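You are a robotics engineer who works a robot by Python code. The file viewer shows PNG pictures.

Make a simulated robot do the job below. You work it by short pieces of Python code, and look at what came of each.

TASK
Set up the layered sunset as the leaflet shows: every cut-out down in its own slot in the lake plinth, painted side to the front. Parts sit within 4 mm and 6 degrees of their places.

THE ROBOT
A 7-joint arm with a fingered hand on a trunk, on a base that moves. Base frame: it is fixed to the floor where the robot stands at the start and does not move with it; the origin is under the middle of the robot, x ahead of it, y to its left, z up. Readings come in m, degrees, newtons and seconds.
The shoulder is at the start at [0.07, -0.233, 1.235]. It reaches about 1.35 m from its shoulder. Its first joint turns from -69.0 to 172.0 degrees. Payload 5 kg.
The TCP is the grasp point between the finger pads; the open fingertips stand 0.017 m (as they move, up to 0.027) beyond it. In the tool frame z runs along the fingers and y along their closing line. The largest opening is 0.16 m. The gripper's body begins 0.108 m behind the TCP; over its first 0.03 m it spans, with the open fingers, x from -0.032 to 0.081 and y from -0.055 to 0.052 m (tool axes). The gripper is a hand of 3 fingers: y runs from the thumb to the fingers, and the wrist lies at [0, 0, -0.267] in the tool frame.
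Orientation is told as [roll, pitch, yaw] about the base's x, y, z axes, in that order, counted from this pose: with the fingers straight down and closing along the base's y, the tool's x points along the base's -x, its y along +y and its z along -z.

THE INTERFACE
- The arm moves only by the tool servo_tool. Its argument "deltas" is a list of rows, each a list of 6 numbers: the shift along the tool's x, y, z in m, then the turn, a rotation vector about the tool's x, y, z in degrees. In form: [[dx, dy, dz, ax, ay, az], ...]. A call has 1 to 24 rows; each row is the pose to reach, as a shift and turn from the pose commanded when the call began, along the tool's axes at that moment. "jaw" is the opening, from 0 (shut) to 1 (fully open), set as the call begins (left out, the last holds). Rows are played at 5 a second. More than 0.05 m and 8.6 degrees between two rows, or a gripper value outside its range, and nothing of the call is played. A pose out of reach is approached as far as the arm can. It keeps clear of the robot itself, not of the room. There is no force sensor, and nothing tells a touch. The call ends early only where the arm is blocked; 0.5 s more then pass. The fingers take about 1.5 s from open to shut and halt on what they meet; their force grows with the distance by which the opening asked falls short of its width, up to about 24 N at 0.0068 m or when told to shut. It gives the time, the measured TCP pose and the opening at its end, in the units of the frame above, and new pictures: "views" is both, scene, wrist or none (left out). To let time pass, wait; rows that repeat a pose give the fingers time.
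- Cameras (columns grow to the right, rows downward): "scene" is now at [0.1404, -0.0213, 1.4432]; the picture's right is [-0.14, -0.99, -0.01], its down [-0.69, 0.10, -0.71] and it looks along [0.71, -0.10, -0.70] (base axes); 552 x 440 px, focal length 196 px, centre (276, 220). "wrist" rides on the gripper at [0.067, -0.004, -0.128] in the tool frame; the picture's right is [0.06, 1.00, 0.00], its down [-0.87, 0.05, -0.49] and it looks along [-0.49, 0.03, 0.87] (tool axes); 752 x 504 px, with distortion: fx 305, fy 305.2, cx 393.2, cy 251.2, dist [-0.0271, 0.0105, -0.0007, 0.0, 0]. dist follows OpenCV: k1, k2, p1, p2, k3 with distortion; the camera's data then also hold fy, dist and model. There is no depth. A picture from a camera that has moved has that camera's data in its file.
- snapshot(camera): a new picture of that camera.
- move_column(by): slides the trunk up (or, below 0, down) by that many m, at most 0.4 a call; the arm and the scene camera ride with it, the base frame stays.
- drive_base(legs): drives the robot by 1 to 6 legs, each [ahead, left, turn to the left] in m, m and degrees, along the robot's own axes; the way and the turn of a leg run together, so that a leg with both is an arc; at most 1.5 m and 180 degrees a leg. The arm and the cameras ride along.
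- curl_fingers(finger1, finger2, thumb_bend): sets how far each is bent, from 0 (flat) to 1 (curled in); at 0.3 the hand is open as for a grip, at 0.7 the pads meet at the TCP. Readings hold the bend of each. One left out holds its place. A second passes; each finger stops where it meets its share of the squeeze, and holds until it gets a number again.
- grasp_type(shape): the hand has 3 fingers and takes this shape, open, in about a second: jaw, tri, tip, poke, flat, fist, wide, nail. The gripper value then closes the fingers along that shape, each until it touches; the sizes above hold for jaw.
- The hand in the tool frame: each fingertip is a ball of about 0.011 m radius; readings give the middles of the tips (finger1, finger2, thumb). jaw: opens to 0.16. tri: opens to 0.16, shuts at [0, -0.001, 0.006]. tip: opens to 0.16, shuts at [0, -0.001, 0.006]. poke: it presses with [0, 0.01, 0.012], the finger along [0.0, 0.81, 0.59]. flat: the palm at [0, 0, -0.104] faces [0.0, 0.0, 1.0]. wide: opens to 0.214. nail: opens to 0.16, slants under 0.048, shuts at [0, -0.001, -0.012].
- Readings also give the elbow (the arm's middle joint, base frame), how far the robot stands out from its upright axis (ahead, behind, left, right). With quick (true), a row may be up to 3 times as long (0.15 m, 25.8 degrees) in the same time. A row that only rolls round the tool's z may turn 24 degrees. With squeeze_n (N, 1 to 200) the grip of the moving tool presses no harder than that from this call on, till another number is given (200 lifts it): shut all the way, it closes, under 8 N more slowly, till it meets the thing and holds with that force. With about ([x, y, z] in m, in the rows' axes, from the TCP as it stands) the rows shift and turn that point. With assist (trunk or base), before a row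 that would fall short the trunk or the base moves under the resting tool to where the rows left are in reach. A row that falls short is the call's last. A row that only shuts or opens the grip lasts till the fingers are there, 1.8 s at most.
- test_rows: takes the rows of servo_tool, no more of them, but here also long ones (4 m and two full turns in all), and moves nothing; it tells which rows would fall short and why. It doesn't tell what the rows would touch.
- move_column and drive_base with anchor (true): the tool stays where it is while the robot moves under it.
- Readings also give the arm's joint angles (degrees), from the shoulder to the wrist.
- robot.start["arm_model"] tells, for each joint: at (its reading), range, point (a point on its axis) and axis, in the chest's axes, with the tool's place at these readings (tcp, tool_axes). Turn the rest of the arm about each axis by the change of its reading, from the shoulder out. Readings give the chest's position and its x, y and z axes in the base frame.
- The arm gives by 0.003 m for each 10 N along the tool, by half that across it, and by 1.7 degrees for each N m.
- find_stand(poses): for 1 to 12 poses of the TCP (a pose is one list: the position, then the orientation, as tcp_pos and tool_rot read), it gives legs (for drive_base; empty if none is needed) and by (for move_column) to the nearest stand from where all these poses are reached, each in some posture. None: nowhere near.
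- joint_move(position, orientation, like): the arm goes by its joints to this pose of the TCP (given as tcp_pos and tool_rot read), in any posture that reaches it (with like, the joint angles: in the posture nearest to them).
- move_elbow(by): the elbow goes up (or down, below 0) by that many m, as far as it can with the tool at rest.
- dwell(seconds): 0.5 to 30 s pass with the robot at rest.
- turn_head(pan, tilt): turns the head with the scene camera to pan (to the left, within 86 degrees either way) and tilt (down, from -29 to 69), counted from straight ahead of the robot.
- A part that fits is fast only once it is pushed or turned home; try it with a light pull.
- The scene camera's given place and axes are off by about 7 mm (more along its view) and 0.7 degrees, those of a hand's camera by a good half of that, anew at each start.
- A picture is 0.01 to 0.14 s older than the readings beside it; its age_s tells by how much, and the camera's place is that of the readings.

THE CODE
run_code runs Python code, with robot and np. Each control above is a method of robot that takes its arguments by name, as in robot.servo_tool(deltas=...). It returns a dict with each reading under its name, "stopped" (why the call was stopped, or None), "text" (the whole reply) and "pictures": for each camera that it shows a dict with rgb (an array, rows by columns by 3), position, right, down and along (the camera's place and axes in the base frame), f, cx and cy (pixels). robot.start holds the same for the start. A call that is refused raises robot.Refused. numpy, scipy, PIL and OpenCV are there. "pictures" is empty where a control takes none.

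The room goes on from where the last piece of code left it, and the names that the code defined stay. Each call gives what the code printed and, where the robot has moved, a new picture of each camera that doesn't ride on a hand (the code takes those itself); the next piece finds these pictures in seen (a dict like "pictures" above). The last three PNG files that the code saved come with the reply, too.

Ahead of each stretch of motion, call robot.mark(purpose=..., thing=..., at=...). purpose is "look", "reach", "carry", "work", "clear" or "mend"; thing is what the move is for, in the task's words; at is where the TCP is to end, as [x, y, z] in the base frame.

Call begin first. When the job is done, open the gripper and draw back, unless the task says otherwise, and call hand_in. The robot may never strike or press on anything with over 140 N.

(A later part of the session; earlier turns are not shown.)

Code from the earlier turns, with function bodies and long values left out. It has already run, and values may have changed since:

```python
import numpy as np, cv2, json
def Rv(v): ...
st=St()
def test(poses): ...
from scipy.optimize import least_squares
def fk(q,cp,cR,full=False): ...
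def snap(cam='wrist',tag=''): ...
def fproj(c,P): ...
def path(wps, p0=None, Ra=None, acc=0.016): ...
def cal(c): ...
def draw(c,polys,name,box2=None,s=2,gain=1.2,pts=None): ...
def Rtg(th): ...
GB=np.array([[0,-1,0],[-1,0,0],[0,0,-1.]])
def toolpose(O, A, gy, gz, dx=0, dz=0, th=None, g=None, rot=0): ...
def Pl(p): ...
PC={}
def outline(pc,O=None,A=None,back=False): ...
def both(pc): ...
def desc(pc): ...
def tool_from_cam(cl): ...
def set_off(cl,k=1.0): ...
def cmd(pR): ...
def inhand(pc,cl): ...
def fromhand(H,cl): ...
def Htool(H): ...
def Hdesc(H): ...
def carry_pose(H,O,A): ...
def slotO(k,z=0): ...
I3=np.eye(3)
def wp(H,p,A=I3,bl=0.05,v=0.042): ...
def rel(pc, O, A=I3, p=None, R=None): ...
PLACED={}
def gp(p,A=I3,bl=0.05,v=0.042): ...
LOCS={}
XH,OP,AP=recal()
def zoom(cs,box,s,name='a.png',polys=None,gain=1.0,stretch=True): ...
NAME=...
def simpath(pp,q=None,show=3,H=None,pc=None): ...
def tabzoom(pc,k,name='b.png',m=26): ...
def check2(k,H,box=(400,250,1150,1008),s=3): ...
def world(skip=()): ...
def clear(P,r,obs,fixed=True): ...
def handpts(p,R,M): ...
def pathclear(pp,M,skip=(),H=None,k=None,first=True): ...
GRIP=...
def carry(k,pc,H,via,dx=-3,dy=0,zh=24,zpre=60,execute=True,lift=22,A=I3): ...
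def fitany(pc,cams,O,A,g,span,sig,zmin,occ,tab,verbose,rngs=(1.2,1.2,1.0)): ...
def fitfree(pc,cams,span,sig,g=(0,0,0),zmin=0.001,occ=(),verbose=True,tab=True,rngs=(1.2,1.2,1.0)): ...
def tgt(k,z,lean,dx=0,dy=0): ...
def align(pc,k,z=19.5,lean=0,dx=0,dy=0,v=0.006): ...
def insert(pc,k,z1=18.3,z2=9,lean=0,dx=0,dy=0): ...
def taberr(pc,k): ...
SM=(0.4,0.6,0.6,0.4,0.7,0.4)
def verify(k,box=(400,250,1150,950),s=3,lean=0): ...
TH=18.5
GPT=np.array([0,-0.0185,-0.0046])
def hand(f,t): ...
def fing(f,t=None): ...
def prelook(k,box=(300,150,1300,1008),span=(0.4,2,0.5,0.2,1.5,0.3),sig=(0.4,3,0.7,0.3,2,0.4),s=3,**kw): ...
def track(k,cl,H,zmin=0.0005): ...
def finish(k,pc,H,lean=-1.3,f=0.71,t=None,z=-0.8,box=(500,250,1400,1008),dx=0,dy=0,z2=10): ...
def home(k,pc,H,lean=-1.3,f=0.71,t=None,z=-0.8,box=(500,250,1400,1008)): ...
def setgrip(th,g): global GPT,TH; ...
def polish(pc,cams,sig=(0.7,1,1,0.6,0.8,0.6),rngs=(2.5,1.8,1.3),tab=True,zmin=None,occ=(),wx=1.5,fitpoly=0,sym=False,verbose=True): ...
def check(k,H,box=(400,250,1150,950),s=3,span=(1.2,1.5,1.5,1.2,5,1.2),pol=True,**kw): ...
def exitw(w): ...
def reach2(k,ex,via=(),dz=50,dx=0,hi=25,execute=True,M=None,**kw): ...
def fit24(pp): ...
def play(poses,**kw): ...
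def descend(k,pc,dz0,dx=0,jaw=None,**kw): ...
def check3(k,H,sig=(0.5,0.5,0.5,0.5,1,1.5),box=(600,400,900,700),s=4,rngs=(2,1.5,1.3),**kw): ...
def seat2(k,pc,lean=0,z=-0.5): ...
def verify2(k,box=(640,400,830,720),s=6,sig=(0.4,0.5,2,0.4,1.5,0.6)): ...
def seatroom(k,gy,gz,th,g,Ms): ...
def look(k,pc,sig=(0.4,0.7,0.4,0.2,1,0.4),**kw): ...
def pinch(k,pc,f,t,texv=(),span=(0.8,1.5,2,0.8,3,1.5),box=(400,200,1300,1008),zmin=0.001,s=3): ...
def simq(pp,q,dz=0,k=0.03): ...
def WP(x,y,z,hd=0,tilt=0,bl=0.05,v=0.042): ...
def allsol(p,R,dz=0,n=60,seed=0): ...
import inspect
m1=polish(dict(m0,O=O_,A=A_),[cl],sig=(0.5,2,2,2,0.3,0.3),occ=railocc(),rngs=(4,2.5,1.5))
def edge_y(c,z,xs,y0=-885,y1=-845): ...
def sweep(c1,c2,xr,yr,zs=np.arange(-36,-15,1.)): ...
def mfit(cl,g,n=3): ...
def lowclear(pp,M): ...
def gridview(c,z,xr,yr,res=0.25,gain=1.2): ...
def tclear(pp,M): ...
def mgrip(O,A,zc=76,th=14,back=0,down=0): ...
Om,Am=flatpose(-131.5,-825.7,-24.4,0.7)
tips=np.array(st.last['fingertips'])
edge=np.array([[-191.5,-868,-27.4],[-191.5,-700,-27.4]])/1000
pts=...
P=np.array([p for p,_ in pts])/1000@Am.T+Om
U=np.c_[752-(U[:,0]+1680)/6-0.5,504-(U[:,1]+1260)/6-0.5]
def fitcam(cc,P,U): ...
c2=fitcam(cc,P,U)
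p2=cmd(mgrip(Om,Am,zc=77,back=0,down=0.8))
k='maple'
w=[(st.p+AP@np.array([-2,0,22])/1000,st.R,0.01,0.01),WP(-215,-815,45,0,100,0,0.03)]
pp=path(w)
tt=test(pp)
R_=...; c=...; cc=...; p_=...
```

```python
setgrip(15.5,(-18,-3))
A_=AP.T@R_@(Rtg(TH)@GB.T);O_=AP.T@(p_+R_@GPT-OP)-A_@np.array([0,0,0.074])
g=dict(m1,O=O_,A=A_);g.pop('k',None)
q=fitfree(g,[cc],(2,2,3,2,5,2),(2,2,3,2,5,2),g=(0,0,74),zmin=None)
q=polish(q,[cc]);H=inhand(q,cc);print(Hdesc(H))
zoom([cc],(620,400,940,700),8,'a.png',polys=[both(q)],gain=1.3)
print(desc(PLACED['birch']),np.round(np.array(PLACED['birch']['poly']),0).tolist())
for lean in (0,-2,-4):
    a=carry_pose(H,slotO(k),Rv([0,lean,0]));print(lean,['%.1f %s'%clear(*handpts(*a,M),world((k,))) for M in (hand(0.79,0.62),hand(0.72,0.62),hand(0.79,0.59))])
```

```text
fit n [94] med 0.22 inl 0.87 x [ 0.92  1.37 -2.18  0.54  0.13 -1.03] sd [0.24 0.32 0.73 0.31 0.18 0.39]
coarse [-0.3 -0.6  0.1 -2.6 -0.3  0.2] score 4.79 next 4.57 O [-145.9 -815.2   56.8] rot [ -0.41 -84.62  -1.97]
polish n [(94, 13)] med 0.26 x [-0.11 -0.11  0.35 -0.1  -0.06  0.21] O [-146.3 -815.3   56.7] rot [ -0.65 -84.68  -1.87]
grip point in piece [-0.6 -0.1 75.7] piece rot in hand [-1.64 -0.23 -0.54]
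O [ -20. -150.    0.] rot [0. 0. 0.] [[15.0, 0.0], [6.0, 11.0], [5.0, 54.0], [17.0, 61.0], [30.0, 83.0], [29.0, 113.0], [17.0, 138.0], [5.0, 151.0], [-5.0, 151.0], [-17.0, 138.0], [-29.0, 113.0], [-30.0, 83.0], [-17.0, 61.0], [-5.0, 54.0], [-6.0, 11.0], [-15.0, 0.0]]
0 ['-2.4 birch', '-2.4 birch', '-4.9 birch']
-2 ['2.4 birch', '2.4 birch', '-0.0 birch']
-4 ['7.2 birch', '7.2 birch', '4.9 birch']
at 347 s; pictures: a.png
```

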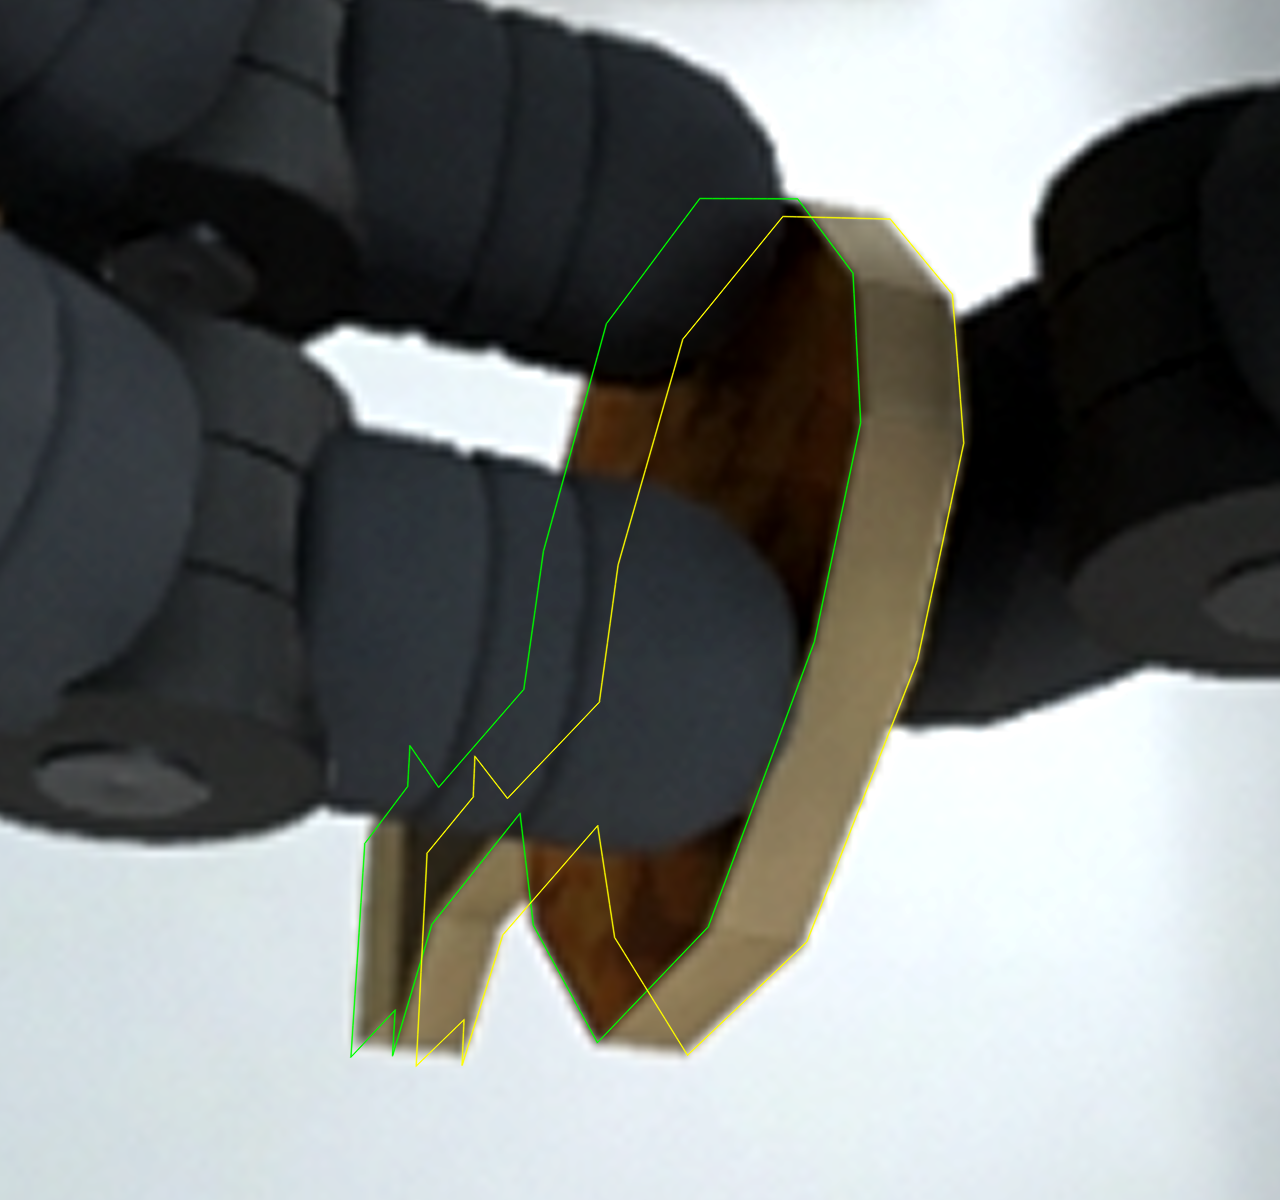

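```python
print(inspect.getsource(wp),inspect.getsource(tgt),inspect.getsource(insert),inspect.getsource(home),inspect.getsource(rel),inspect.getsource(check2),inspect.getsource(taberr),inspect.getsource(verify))
s=slotO(k)*1000;AL=Rv([0,-6,0])
w=[WP(-215,-670,105,0,80,0.06),WP(-175,-460,135,0,48,0.06),WP(-135,-290,150,0,27,0.06),wp(H,s+[-10,0,55],AL,bl=0.025,v=0.035),wp(H,s+[-2,0,25],AL,v=0.015)]
pp=path(w);print(len(pp));pathclear(pp,hand(0.79,0.62),H=H,k=k);print(test(fit24(pp)))
q_=simpath(pp,show=3)
```

```text
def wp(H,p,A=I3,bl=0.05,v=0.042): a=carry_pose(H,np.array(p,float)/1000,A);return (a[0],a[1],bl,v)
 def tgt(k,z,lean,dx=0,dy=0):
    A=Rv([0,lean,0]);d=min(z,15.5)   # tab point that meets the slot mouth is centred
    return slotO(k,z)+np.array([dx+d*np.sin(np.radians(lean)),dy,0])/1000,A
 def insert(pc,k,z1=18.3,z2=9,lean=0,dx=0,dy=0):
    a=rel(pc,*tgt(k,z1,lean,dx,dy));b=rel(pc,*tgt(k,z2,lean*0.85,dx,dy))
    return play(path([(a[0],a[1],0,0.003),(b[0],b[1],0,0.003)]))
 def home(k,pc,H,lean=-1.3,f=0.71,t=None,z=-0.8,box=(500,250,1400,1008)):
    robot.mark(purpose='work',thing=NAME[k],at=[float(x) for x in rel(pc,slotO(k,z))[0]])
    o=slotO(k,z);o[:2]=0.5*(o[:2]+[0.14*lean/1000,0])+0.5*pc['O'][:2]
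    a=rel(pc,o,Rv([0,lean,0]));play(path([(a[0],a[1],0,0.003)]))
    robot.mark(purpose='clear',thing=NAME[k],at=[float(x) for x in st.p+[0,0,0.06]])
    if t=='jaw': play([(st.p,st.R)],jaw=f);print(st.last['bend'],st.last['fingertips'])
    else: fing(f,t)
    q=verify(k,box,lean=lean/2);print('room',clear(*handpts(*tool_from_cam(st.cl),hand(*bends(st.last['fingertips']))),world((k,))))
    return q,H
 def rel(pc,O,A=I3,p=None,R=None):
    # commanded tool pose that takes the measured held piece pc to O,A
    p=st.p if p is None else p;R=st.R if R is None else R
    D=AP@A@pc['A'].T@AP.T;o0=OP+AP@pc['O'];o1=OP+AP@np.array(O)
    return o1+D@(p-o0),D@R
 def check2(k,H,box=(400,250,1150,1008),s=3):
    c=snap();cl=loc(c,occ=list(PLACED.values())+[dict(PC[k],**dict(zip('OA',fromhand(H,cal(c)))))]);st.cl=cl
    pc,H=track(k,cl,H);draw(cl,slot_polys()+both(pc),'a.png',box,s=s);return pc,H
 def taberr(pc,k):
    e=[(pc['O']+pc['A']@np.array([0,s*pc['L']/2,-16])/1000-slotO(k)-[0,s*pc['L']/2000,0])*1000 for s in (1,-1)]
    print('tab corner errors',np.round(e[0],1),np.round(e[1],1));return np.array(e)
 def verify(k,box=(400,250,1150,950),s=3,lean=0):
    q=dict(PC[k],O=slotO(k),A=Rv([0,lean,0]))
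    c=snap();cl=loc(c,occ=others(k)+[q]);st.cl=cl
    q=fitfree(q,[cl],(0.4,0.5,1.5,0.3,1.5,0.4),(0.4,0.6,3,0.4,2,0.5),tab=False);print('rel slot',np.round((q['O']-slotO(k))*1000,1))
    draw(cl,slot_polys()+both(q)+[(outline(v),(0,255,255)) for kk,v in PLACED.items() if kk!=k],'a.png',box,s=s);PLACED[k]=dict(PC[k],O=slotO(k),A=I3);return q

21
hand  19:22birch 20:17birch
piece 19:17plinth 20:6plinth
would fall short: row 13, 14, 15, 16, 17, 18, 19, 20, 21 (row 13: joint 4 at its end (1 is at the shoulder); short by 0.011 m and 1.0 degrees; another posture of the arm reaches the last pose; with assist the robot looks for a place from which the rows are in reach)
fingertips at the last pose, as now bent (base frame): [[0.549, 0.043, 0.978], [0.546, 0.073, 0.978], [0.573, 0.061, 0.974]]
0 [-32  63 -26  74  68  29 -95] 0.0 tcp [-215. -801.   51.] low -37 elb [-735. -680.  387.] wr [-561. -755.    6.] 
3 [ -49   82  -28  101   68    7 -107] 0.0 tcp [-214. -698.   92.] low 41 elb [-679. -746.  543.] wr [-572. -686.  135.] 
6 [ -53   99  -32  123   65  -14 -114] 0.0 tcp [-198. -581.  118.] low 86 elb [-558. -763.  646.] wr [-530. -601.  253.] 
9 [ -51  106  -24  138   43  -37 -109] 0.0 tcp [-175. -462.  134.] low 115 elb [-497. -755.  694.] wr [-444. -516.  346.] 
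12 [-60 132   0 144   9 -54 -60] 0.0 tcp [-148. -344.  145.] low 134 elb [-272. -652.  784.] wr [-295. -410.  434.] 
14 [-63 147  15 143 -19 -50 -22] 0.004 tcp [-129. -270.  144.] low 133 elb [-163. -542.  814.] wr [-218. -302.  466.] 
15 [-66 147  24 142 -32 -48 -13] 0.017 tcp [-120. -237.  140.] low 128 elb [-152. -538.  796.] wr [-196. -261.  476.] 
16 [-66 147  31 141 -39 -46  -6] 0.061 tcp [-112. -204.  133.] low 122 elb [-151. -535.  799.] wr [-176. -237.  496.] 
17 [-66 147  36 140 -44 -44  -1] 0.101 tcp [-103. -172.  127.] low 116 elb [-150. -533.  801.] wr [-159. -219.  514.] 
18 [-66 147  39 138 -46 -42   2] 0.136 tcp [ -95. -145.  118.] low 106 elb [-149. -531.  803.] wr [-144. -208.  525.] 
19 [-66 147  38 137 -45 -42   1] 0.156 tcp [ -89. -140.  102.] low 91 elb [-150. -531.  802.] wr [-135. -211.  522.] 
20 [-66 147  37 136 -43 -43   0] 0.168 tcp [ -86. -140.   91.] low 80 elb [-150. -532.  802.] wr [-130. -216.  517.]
at 347 s; pictures: scene
```

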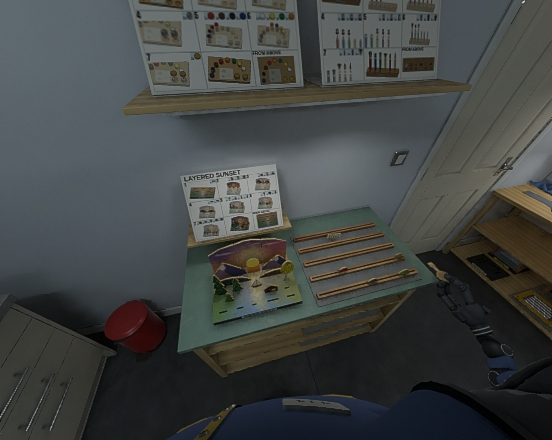

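```python
endw=[wp(H,s+[-10,0,55],AL,bl=0.025,v=0.035),wp(H,s+[-2,0,25],AL,v=0.015)]
routes={
'a':[(-200,-700,100,0,85),(-100,-520,140,0,80),(-60,-380,160,0,55),(-110,-220,160,0,28)],
'b':[(-170,-740,105,0,95),(-100,-600,130,0,100),(-50,-400,150,0,70),(-100,-240,165,0,32)],
'c':[(-215,-800,100,0,70),(-200,-750,130,0,35),(-150,-500,140,0,22),(-130,-280,150,0,21)],
'd':[(-190,-810,100,0,75),(-120,-780,130,0,45),(-80,-650,140,0,22),(-120,-280,150,0,21)],
'e':[(-170,-800,110,0,85),(-60,-720,130,0,60),(-40,-550,140,0,30),(-110,-280,150,0,21)],
'f':[(-200,-700,100,0,80),(-120,-560,120,0,55),(-90,-420,130,0,30),(-120,-260,145,0,21)],
'g':[(-215,-700,100,-15,90),(-170,-500,120,-30,70),(-130,-330,140,-20,40)],
'h':[(-215,-700,100,15,90),(-170,-500,120,30,70),(-130,-330,140,20,40)],
}
PP={}
for n,r in routes.items():
    PP[n]=fit24(path([WP(*v,0.06) for v in r]+endw));t=test(PP[n]);sq=simq(PP[n],np.array(st.last['joint angles']))
    print(n,len(PP[n]),t.split('\n')[0][:170],'| sim',np.round(sq[-1][0]),round(max(e for _,e,_ in sq),3))
sols,cp,cR=allsol(*endw[-1][:2])
for q_ in sols: print(np.round(q_),np.round(Pl(fk(q_,cp,cR,True)[2][3])))
```

```text
a 21 would fall short: row 16 (row 16: joint 4, 5 at its end (1 is at the shoulder); short by 0.02 m and 3.0 degrees; another posture of the arm reaches the last pose; with as | sim [  74.   40. -103.  133.  -78.  -46.   -6.] 0.019
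b 22 would fall short: row 17 (row 17: joint 4 at its end (1 is at the shoulder); short by 0.039 m and 7.0 degrees; another posture of the arm reaches the last pose; with assi | sim [  73.   40. -102.  133.  -78.  -46.   -6.] 0.016
c 24 would fall short: row 20, 21, 22, 23, 24 (row 20: joint 1, 2 at its end (1 is at the shoulder); short by 0.012 m and 0.0 degrees; another posture of the arm reaches the l | sim [-66. 147.  37. 136. -43. -43.  -0.] 0.168
d 24 would fall short: row 20, 21, 22, 23, 24 (row 20: joint 1, 2 at its end (1 is at the shoulder); short by 0.012 m and 0.0 degrees; another posture of the arm reaches the l | sim [-66. 147.  37. 136. -43. -43.  -0.] 0.168
e 23 every row is in reach | sim [-66. 147.  37. 136. -43. -43.  -0.] 0.168
f 21 every row is in reach | sim [-66. 147.  37. 136. -43. -43.  -0.] 0.168
g 21 would fall short: row 12, 13, 14, 15, 16 (row 12: joint 4, 5, 7 at its end (1 is at the shoulder); short by 0.012 m and 2.0 degrees; another posture of the arm reaches th | sim [  -7.   10.  -20.  134.   11. -104. -172.] 0.057
h 21 every row is in reach | sim [-66. 147.  37. 136. -43. -43.  -0.] 0.168
[  92.   33. -127.  134.  -59.  -43.   -3.] [-113. -527.  628.]
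[  74.   40. -103.  133.  -77.  -46.   -6.] [-172. -575.  501.]
[ -10.   -8.   -4.  134.  -20. -104. -167.] [-626. -117.   78.]
[  -9.    4.  -14.  134.   -1. -104. -171.] [-623. -221.   72.]
at 347 s; pictures: scene
```

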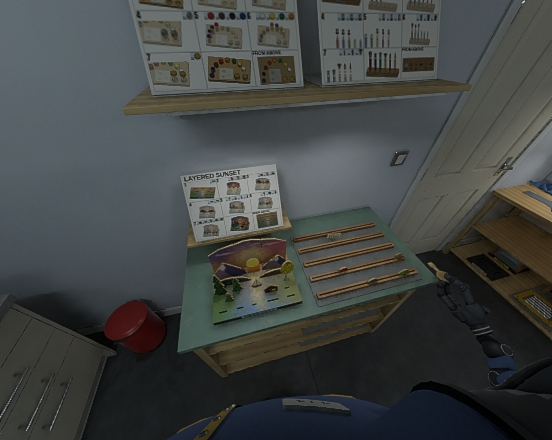

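```python
for n in 'feh':
    base=PP[n]
    for nm,extra in (('left',[WP(-120,150,100,0,15)[:2],WP(-110,150,20,0,15)[:2]]),('roll',[(base[-1][0],base[-1][1]@Rv([0,0,a])) for a in (60,0,-60)])):
        b=base[-(24-len(extra)):] if len(base)+len(extra)>24 else base
        t=test(b+extra);print(n,nm,t.split('\n')[0][:200])
pathclear(PP['f'],hand(0.79,0.62),H=H,k=k)
for kk in (0.03,0.1,0.3):
    sq=simq(PP['f'],np.array(st.last['joint angles']),k=kk);print(kk,[np.round(q_[:4]).astype(int).tolist() for q_,_,_ in sq[::3]],round(max(e for _,e,_ in sq),3))
```

```text
f left every row is in reach
f roll every row is in reach
e left every row is in reach
e roll every row is in reach
h left every row is in reach
h roll every row is in reach
hand  19:22birch 20:17birch
piece 10:21bushR 11:22bushR 19:17plinth 20:6plinth
0.03 [[-33, 64, -26, 74], [-49, 86, -28, 102], [-48, 102, -29, 121], [-50, 117, -12, 132], [-57, 139, 5, 138], [-66, 147, 26, 140], [-66, 147, 39, 138]] 0.168
0.1 [[-33, 63, -26, 75], [-50, 86, -28, 102], [-42, 101, -33, 121], [-44, 104, -8, 132], [-60, 128, 15, 138], [-66, 147, 27, 140], [-66, 147, 39, 138]] 0.168
0.3 [[-34, 63, -23, 75], [-49, 86, -28, 102], [-31, 98, -41, 122], [-19, 92, -23, 132], [24, 67, -40, 137], [69, 55, -91, 140], [86, 38, -115, 136]] 0.0
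at 347 s; pictures: scene
```

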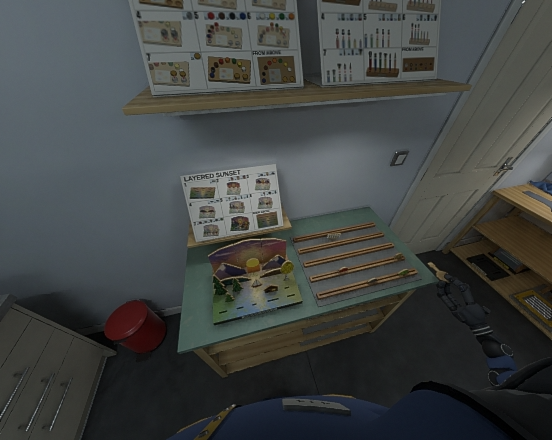

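```python
r=[(-200,-700,112,0,80),(-120,-560,135,0,55),(-90,-420,145,0,30),(-122,-260,150,0,21)]
pp=fit24(path([WP(*v,0.06) for v in r]+endw));t=test(pp+[WP(-120,150,100,0,15)[:2],WP(-110,150,20,0,15)[:2]]);print(len(pp),t[:100]);pathclear(pp,hand(0.79,0.62),H=H,k=k)
if t.startswith('every row'):
    play(pp);print(st.last['joint angles'],st.last['bend'])
    PC[k]=dict(m1,O=Om,A=Am);PC[k].pop('k',None)
    pc,H=check(k,H,box=(400,250,1250,1008),span=(1.2,1.5,1.5,1.2,7,1.2))
```

```text
21 every row is in reach
fingertips at the last pose, as now bent (base frame): [[0.496, 0.329, 0.907],
hand  19:22birch 20:17birch
piece 19:17plinth 20:6plinth
t 356.7 p [0.5443 0.0584 0.9686] err mm [-0.8  2.4 -1. ] deg [ 0.26 -0.1   0.19] w 0.0145
[82.7, 36.7, -114.2, 134.3, -70.2, -45.6, -2.6] [0.79, 0.79, 0.62]
loc n 72 0 med 0.099 x [-0.02  0.35  0.09  0.06 -0.01 -0.  ]
fit n [84] med 0.13 inl 0.92 x [-0.05 -0.45 -0.   -0.37  0.08 -0.06] sd [0.21 0.27 0.7  0.22 0.14 0.32]
coarse [-0.5  0.4 -0.4  0.8 -0.1 -0.5] score 4.01 next 0.00 O [ -62.7 -136.    23. ] rot [ 1.16 -6.27  0.15]
grip point in piece [ 0.  -0.4 76.1] piece rot in hand [-0.64 -0.37 -0.55]
polish n [(82, 10)] med 0.16 x [-0.24 -0.28  0.89 -0.09 -0.13  0.26] O [ -63.  -136.3   23.9] rot [ 1.06 -6.41  0.4 ]
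grip point in piece [ 0.5 -0.2 75.2] piece rot in hand [-0.72 -0.5  -0.29]
tab corner errors [-1.3  4.   8.2] [-1.1  4.   7.8]
at 357 s; pictures: scene, a.png, b.png
```

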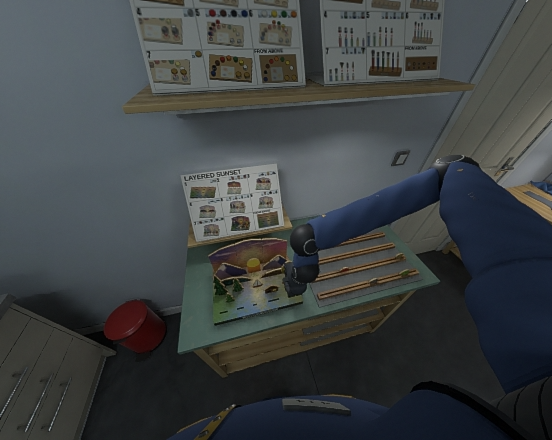

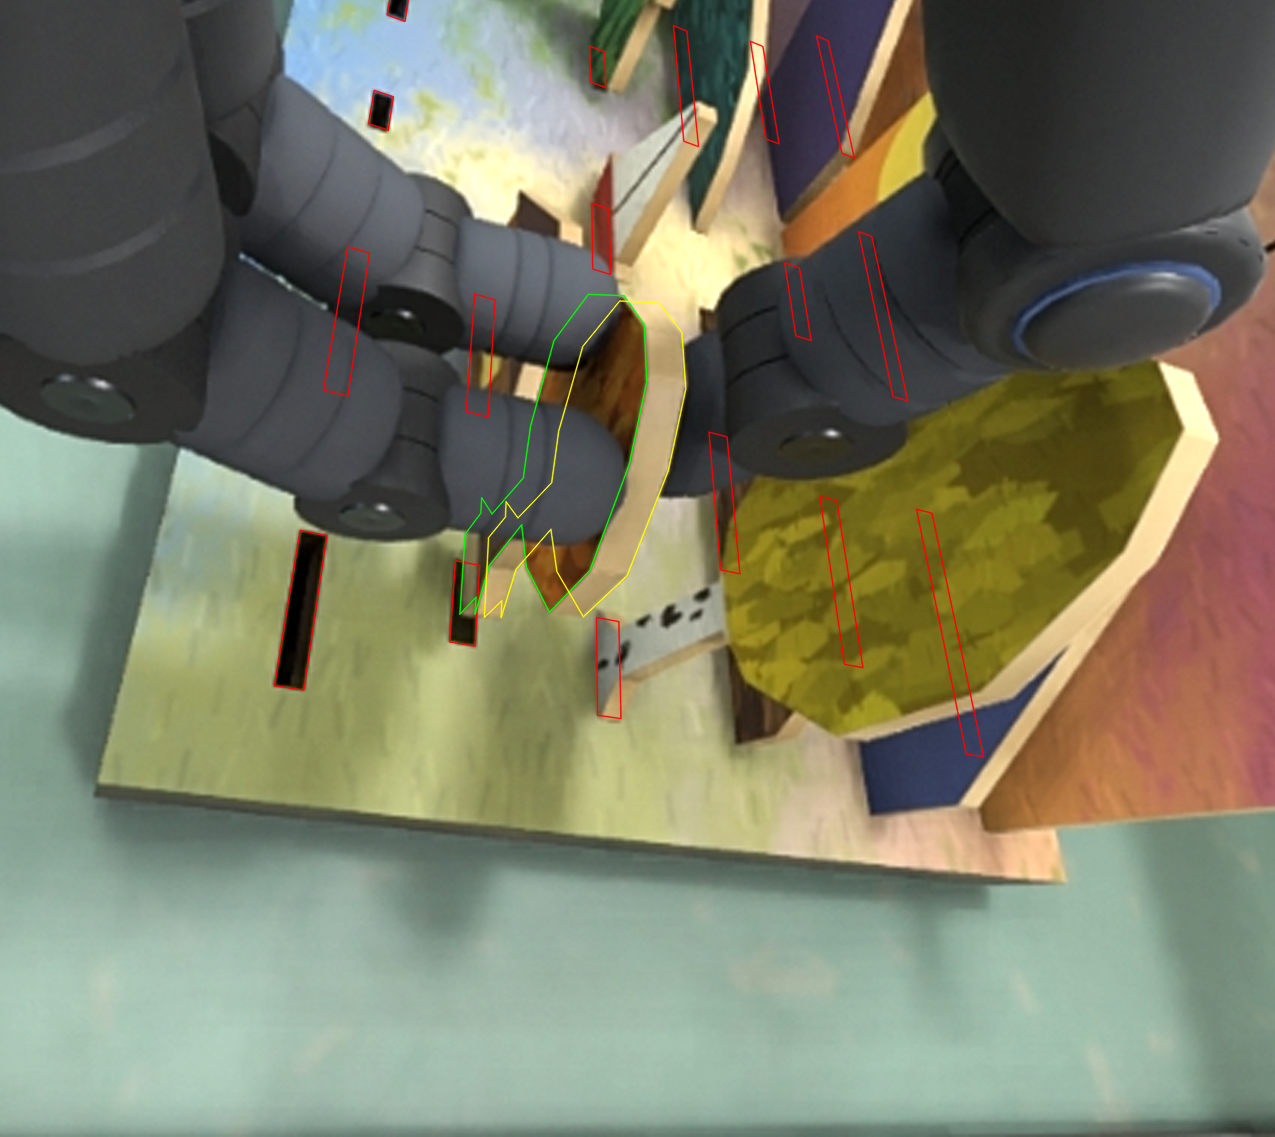

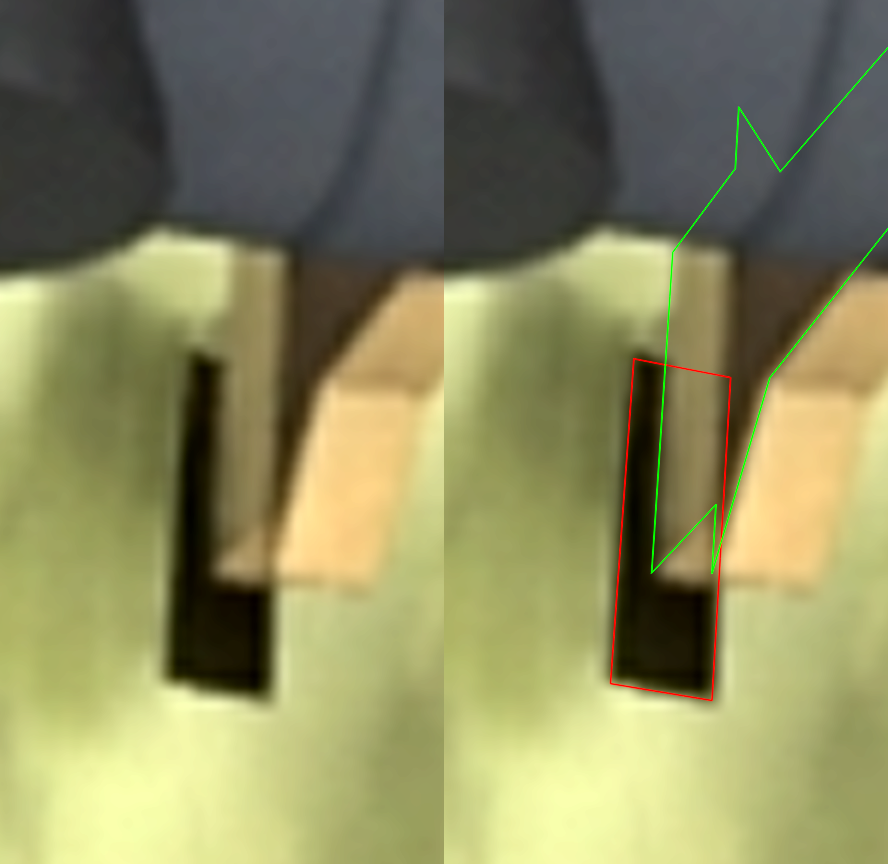

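```python
for z in (19,10,0):
    print(z,['%.1f %s'%clear(*handpts(*carry_pose(H,*tgt(k,z,lean)),hand(0.79,0.62)),world((k,))) for lean in (-2.5,-3.5,-4.5)])
print(SM)
align(pc,k,z=19.8,lean=-3.8)
pc,H=check(k,H,box=(400,250,1250,1008),span=SM)
```

```text
19 ['4.6 birch', '7.2 birch', '9.8 birch']
10 ['2.7 birch', '5.3 birch', '7.9 birch']
0 ['2.2 birch', '4.6 birch', '7.1 birch']
(0.4, 0.6, 0.6, 0.4, 0.7, 0.4)
t 357.7 p [0.5485 0.0558 0.9651] err mm [-1.8  1.6 -1.5] deg [0.17 0.07 0.18] w 0.0145
loc n 63 0 med 0.101 x [-0.75  0.32 -0.27 -0.01 -0.01 -0.08]
fit n [80] med 0.14 inl 0.82 x [ 0.63  0.23 -1.86 -0.31  0.38 -0.61] sd [0.21 0.29 0.66 0.25 0.14 0.3 ]
coarse [-0.4 -0.3  0.7 -1.3 -0.4 -0.3] score 4.03 next 3.96 O [ -61.9 -142.6   19.2] rot [-1.66 -3.66 -1.  ]
grip point in piece [-0.2 -0.6 76.4] piece rot in hand [-2.37 -0.52 -1.18]
polish n [(83, 11)] med 0.28 x [-0.13 -0.11  0.29 -0.19 -0.    0.25] O [ -62.  -142.7   19.5] rot [-1.86 -3.66 -0.76]
grip point in piece [-0.  -0.8 76.1] piece rot in hand [-2.56 -0.52 -0.93]
tab corner errors [-0.9 -3.2  3.2] [-1.2 -3.2  3.8]
at 358 s; pictures: scene, a.png, b.png
```

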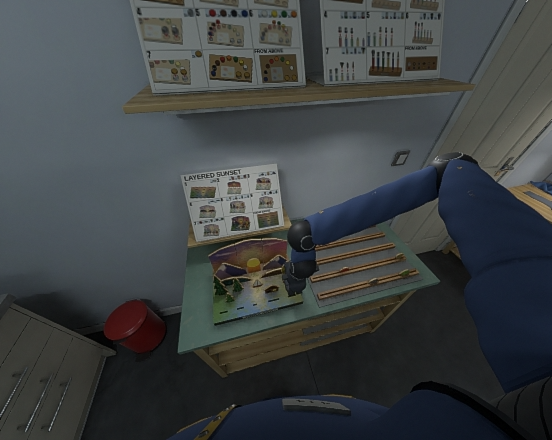

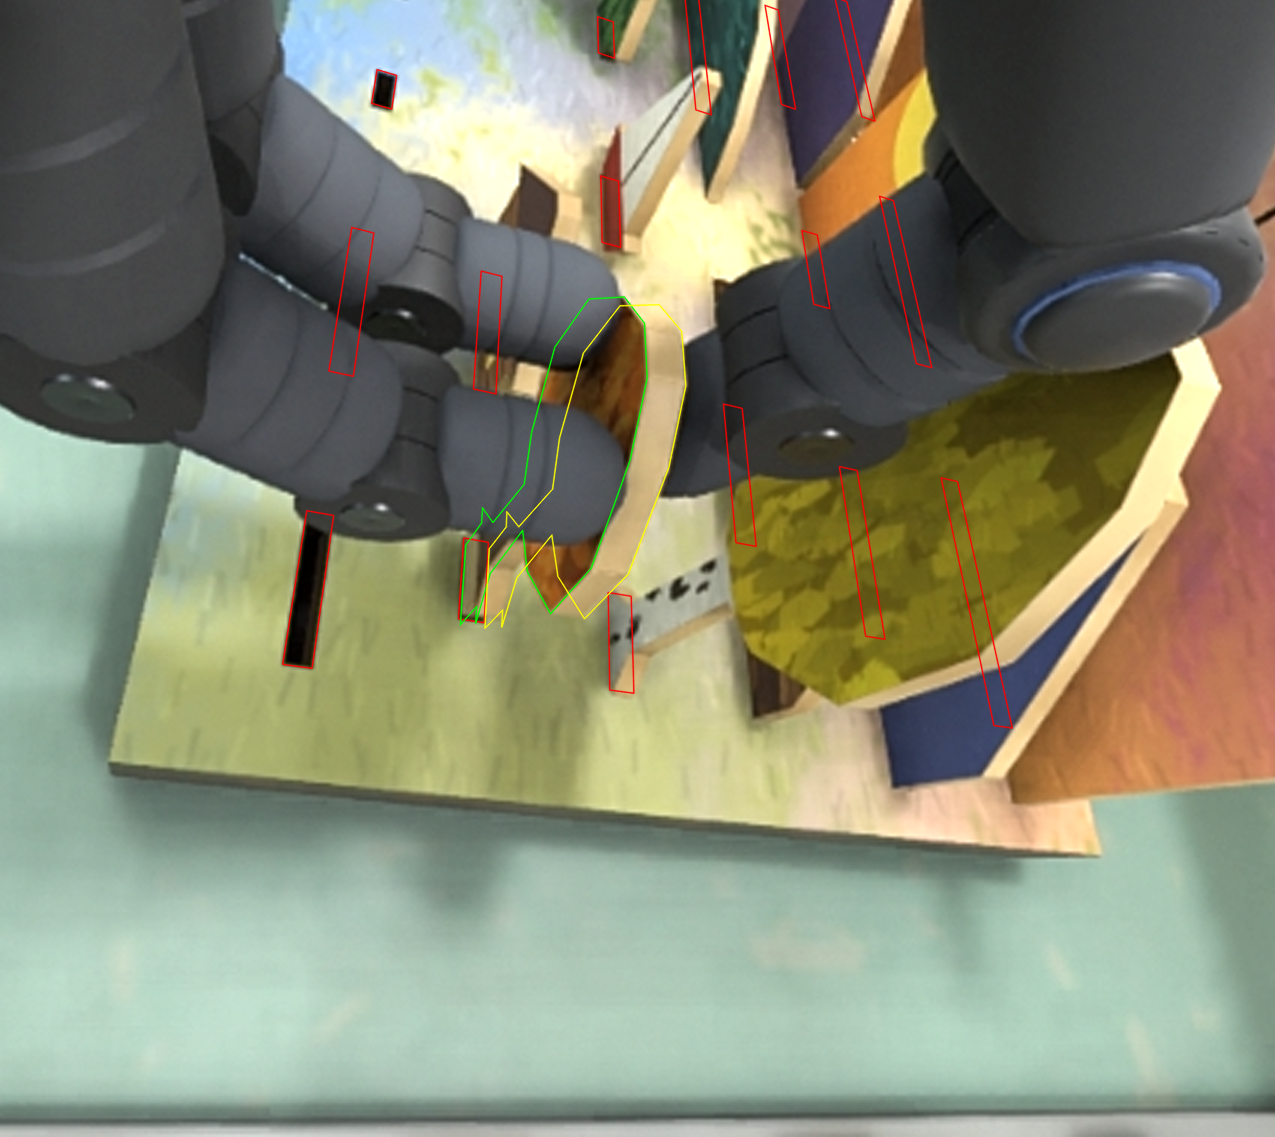

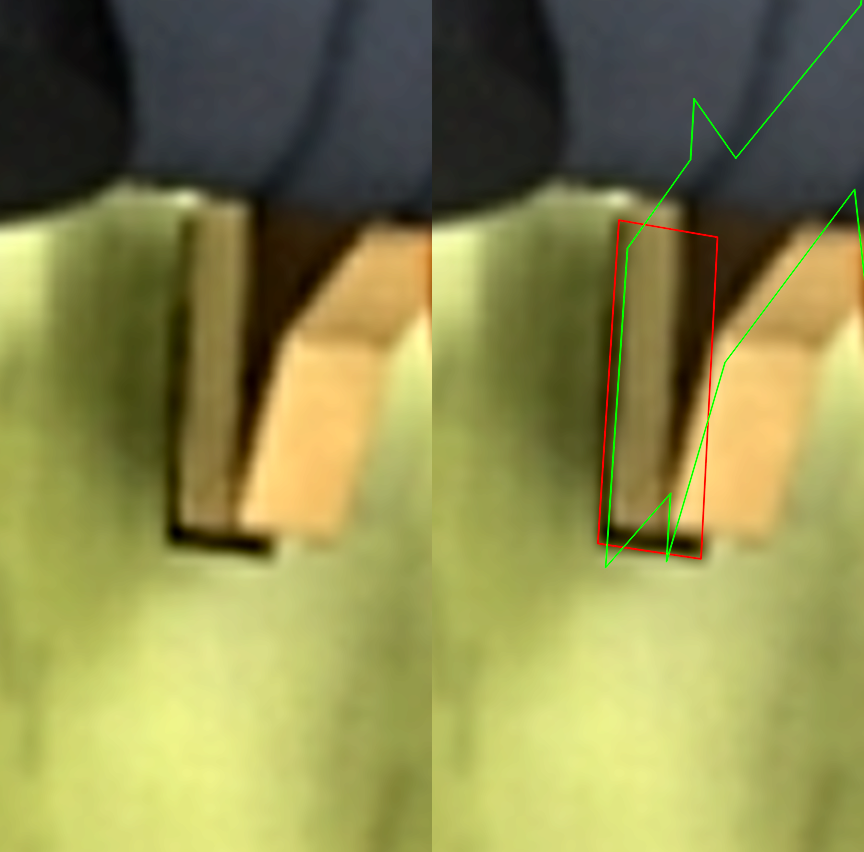

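```python
cl=st.cl;ids=sorted(LOCS);clp=LOCS[ids[-2]]
pp0=dict(PC[k],O=np.array([-63,-136.3,23.9])/1000,A=Rv([1.06,-6.41,0.4]));H=inhand(pp0,clp)
pc=dict(PC[k],**dict(zip('OA',fromhand(H,cl))))
pc=polish(pc,[cl],rngs=(1.5,1.2));H=inhand(pc,cl);print(Hdesc(H));taberr(pc,k);tabzoom(pc,k)
zoom([cl],(620,400,940,700),8,'a.png',polys=[both(pc)],gain=1.3)
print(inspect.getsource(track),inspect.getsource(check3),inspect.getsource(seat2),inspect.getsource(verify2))
```

```text
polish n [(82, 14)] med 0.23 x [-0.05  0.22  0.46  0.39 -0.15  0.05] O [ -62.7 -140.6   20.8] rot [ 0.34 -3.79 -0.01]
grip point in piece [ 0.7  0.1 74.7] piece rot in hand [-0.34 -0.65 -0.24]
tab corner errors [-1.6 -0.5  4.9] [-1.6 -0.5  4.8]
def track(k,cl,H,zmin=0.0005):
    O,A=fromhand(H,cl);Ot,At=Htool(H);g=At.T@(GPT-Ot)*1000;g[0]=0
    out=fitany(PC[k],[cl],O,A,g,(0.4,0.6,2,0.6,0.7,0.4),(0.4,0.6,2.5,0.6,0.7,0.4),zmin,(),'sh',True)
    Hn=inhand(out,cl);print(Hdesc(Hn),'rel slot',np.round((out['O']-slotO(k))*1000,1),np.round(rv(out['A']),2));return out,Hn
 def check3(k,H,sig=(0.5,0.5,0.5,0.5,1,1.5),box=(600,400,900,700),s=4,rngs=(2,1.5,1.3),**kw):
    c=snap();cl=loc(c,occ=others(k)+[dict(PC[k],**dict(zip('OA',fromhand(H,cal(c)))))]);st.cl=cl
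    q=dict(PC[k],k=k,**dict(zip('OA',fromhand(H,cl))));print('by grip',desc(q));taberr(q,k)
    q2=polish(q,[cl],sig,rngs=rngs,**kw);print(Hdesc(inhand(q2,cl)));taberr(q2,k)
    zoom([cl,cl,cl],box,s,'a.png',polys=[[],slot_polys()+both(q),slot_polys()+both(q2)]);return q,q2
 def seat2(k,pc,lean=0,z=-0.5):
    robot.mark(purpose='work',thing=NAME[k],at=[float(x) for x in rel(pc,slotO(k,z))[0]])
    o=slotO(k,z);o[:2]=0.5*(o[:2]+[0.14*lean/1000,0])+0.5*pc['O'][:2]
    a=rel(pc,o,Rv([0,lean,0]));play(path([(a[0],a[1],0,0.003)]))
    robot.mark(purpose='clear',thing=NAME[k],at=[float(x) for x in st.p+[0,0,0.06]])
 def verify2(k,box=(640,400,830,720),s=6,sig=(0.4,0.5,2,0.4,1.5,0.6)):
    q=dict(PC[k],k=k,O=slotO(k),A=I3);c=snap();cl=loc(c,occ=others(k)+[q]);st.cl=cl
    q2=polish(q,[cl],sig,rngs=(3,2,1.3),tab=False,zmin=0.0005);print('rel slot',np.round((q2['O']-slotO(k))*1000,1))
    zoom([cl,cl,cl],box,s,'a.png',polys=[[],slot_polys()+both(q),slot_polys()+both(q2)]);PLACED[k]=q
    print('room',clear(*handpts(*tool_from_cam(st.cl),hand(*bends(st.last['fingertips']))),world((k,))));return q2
at 358 s; pictures: b.png, a.png
```

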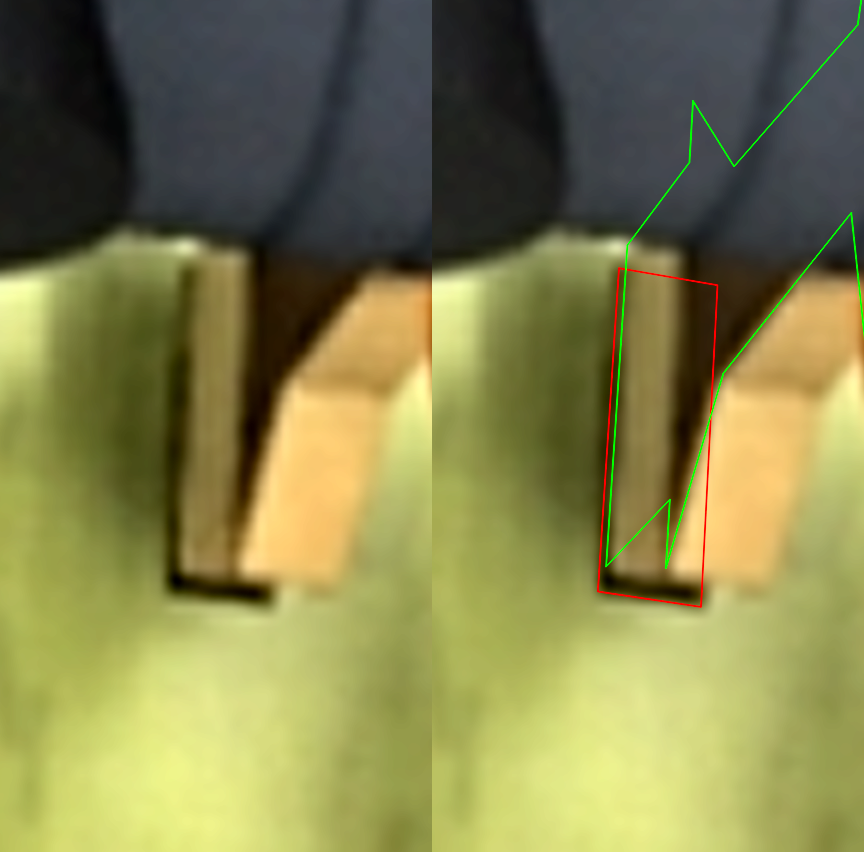

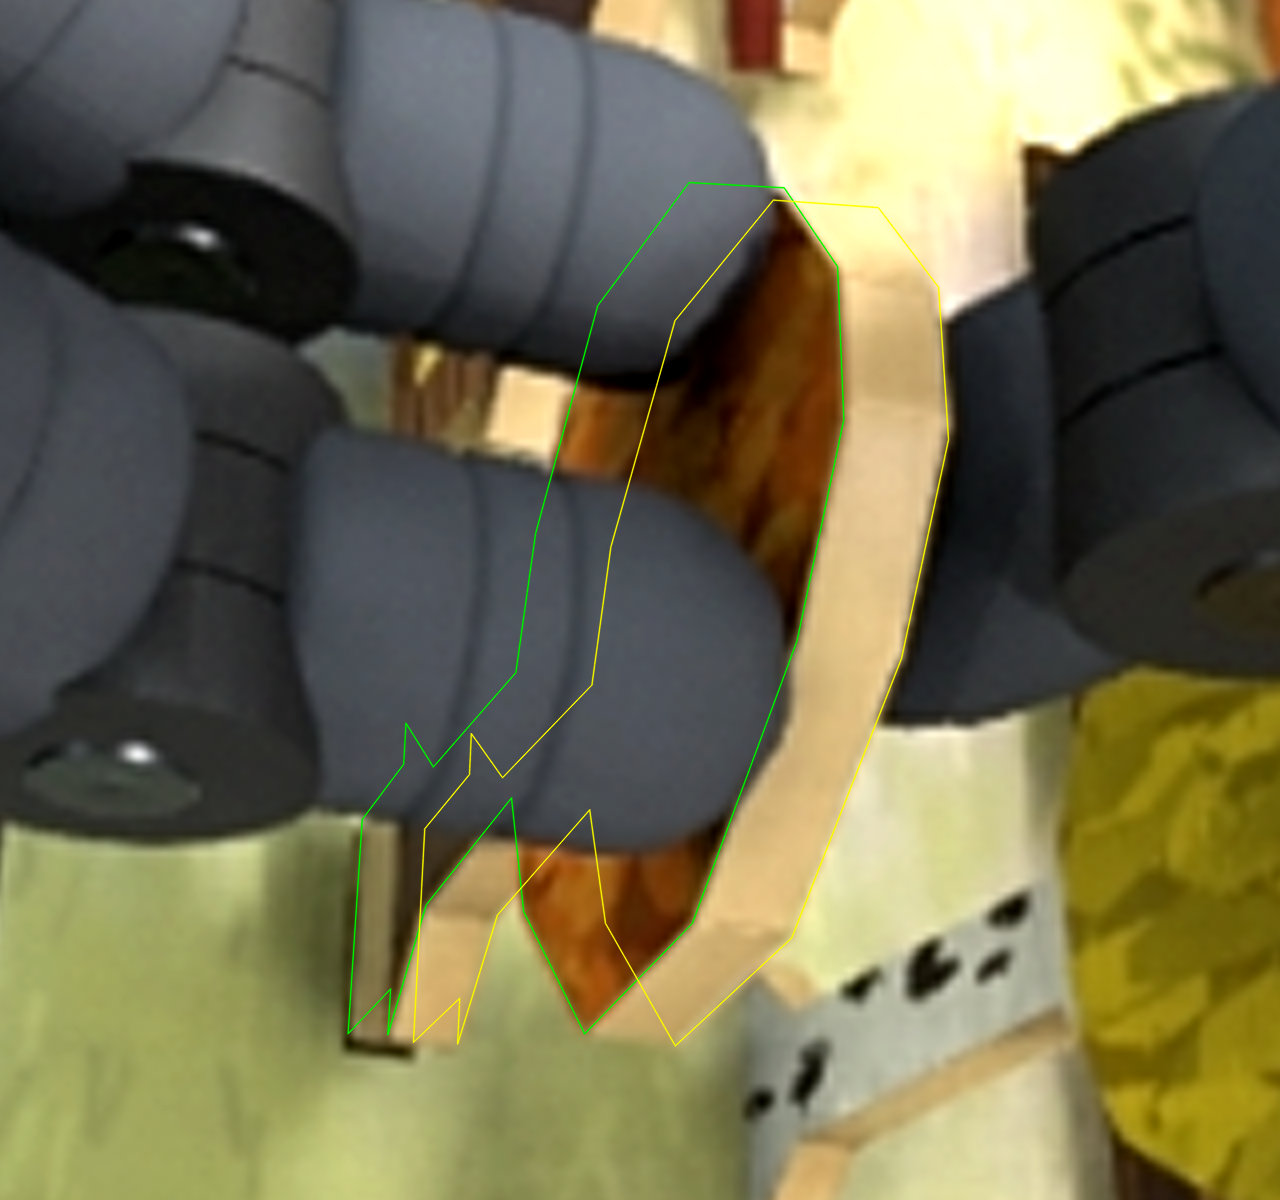

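```python
insert(pc,k,z1=18.2,z2=10,lean=-3.8,dx=-0.1,dy=0.4)
q,q2=check3(k,H,box=(620,440,900,700),s=4,zmin=0.0005)
print(st.last['bend'])
```

```text
t 358.8 p [0.5512 0.0573 0.9559] err mm [-1.6  1.5 -0.1] deg [ 0.05 -0.31  0.08] w 0.0145
loc n 60 0 med 0.146 x [-0.67 -0.65 -0.69  0.03 -0.03 -0.04]
by grip O [ -59.6 -139.8   10.9] rot [-0.17 -3.59 -0.03]
tab corner errors [ 1.4  0.1 -5.1] [ 1.4  0.1 -5.1]
polish n [(76, 12)] med 0.28 x [-1.09 -0.55 -0.54 -0.59  1.03 -0.01] O [ -60.6 -140.4   10.3] rot [-0.77 -2.56 -0.06]
grip point in piece [ 0.4 -0.1 75.3] piece rot in hand [-0.93  0.37 -0.26]
tab corner errors [ 0.1 -0.6 -5.9] [ 0.1 -0.6 -5.6]
[0.79, 0.79, 0.62]
at 359 s; pictures: scene, a.png
```

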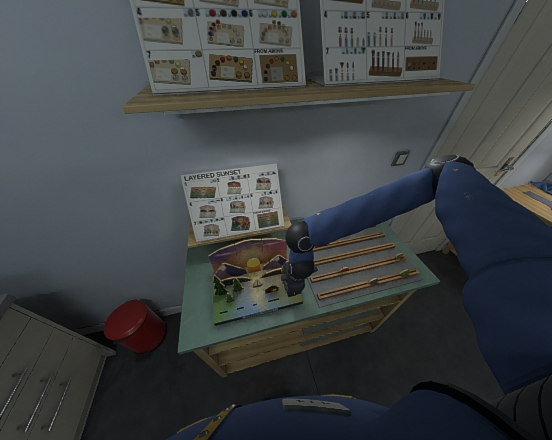

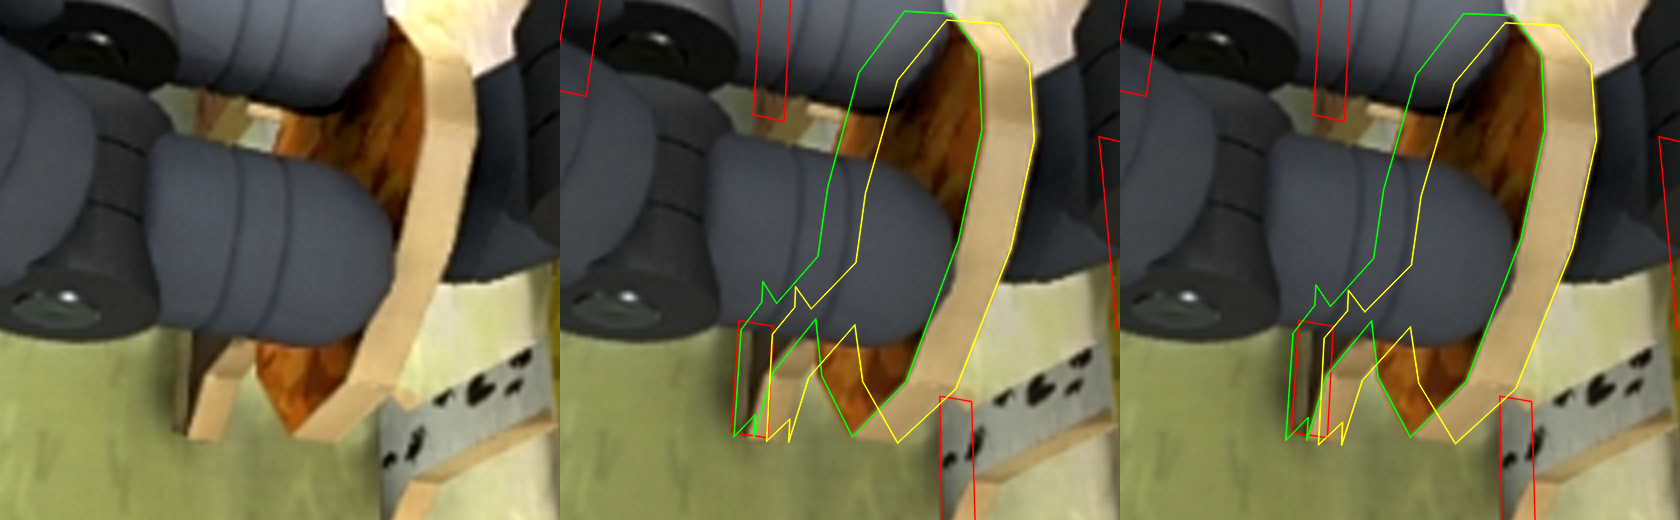

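```python
pc=q2;H=inhand(pc,st.cl)
seat2(k,pc,lean=-2.6,z=-0.8)
fing(0.70)
qq=verify2(k,box=(620,440,960,760),s=3.6,sig=(0.4,0.5,2,0.4,2,0.6))
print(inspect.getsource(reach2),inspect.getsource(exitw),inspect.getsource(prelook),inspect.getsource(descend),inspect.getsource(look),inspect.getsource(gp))
print(GRIP)
```

```text
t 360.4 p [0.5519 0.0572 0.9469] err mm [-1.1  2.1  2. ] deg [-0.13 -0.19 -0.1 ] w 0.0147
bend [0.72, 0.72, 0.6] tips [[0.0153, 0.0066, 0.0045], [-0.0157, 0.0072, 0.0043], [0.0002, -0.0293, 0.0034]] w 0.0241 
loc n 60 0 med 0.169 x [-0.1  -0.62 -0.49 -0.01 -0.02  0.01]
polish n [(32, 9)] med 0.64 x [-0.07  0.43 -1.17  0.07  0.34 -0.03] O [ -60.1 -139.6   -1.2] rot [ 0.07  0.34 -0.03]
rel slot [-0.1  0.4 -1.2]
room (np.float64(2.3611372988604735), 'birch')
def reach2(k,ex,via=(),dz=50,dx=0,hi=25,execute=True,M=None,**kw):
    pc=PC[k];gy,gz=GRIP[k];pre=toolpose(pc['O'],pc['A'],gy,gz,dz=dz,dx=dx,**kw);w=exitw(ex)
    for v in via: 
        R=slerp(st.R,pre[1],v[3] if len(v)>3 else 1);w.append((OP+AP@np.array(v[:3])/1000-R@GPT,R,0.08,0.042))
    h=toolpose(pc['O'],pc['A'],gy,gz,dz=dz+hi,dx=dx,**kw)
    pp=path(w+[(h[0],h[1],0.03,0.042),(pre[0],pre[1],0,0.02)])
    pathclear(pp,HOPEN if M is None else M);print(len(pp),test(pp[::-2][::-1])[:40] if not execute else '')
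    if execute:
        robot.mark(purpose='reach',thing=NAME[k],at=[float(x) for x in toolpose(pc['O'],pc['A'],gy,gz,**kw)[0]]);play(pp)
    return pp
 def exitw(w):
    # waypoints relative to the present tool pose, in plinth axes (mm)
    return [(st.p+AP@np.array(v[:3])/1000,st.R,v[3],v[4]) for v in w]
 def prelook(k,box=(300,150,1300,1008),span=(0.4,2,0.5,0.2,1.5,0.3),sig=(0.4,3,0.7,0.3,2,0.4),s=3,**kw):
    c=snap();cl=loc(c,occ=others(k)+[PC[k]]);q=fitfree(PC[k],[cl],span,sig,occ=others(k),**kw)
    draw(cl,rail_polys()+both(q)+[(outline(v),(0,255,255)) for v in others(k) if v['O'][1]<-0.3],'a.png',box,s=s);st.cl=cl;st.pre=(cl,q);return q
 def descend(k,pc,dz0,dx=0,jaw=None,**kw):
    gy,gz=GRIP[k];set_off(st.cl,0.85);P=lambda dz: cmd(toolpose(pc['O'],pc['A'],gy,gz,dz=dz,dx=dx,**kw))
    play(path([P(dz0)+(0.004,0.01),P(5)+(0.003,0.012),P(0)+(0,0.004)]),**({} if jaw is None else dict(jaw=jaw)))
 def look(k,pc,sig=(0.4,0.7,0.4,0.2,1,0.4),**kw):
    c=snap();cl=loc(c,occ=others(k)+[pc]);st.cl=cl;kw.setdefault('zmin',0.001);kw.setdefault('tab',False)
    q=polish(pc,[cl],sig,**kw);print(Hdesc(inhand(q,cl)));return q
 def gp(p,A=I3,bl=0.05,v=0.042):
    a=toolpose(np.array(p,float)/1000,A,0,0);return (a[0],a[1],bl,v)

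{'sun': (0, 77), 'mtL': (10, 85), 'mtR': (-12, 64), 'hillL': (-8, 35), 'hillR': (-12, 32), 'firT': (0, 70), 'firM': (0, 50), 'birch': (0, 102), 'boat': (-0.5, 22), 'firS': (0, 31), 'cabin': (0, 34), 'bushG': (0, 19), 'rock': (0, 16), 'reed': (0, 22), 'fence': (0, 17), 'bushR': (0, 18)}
at 362 s; pictures: scene, a.png
```

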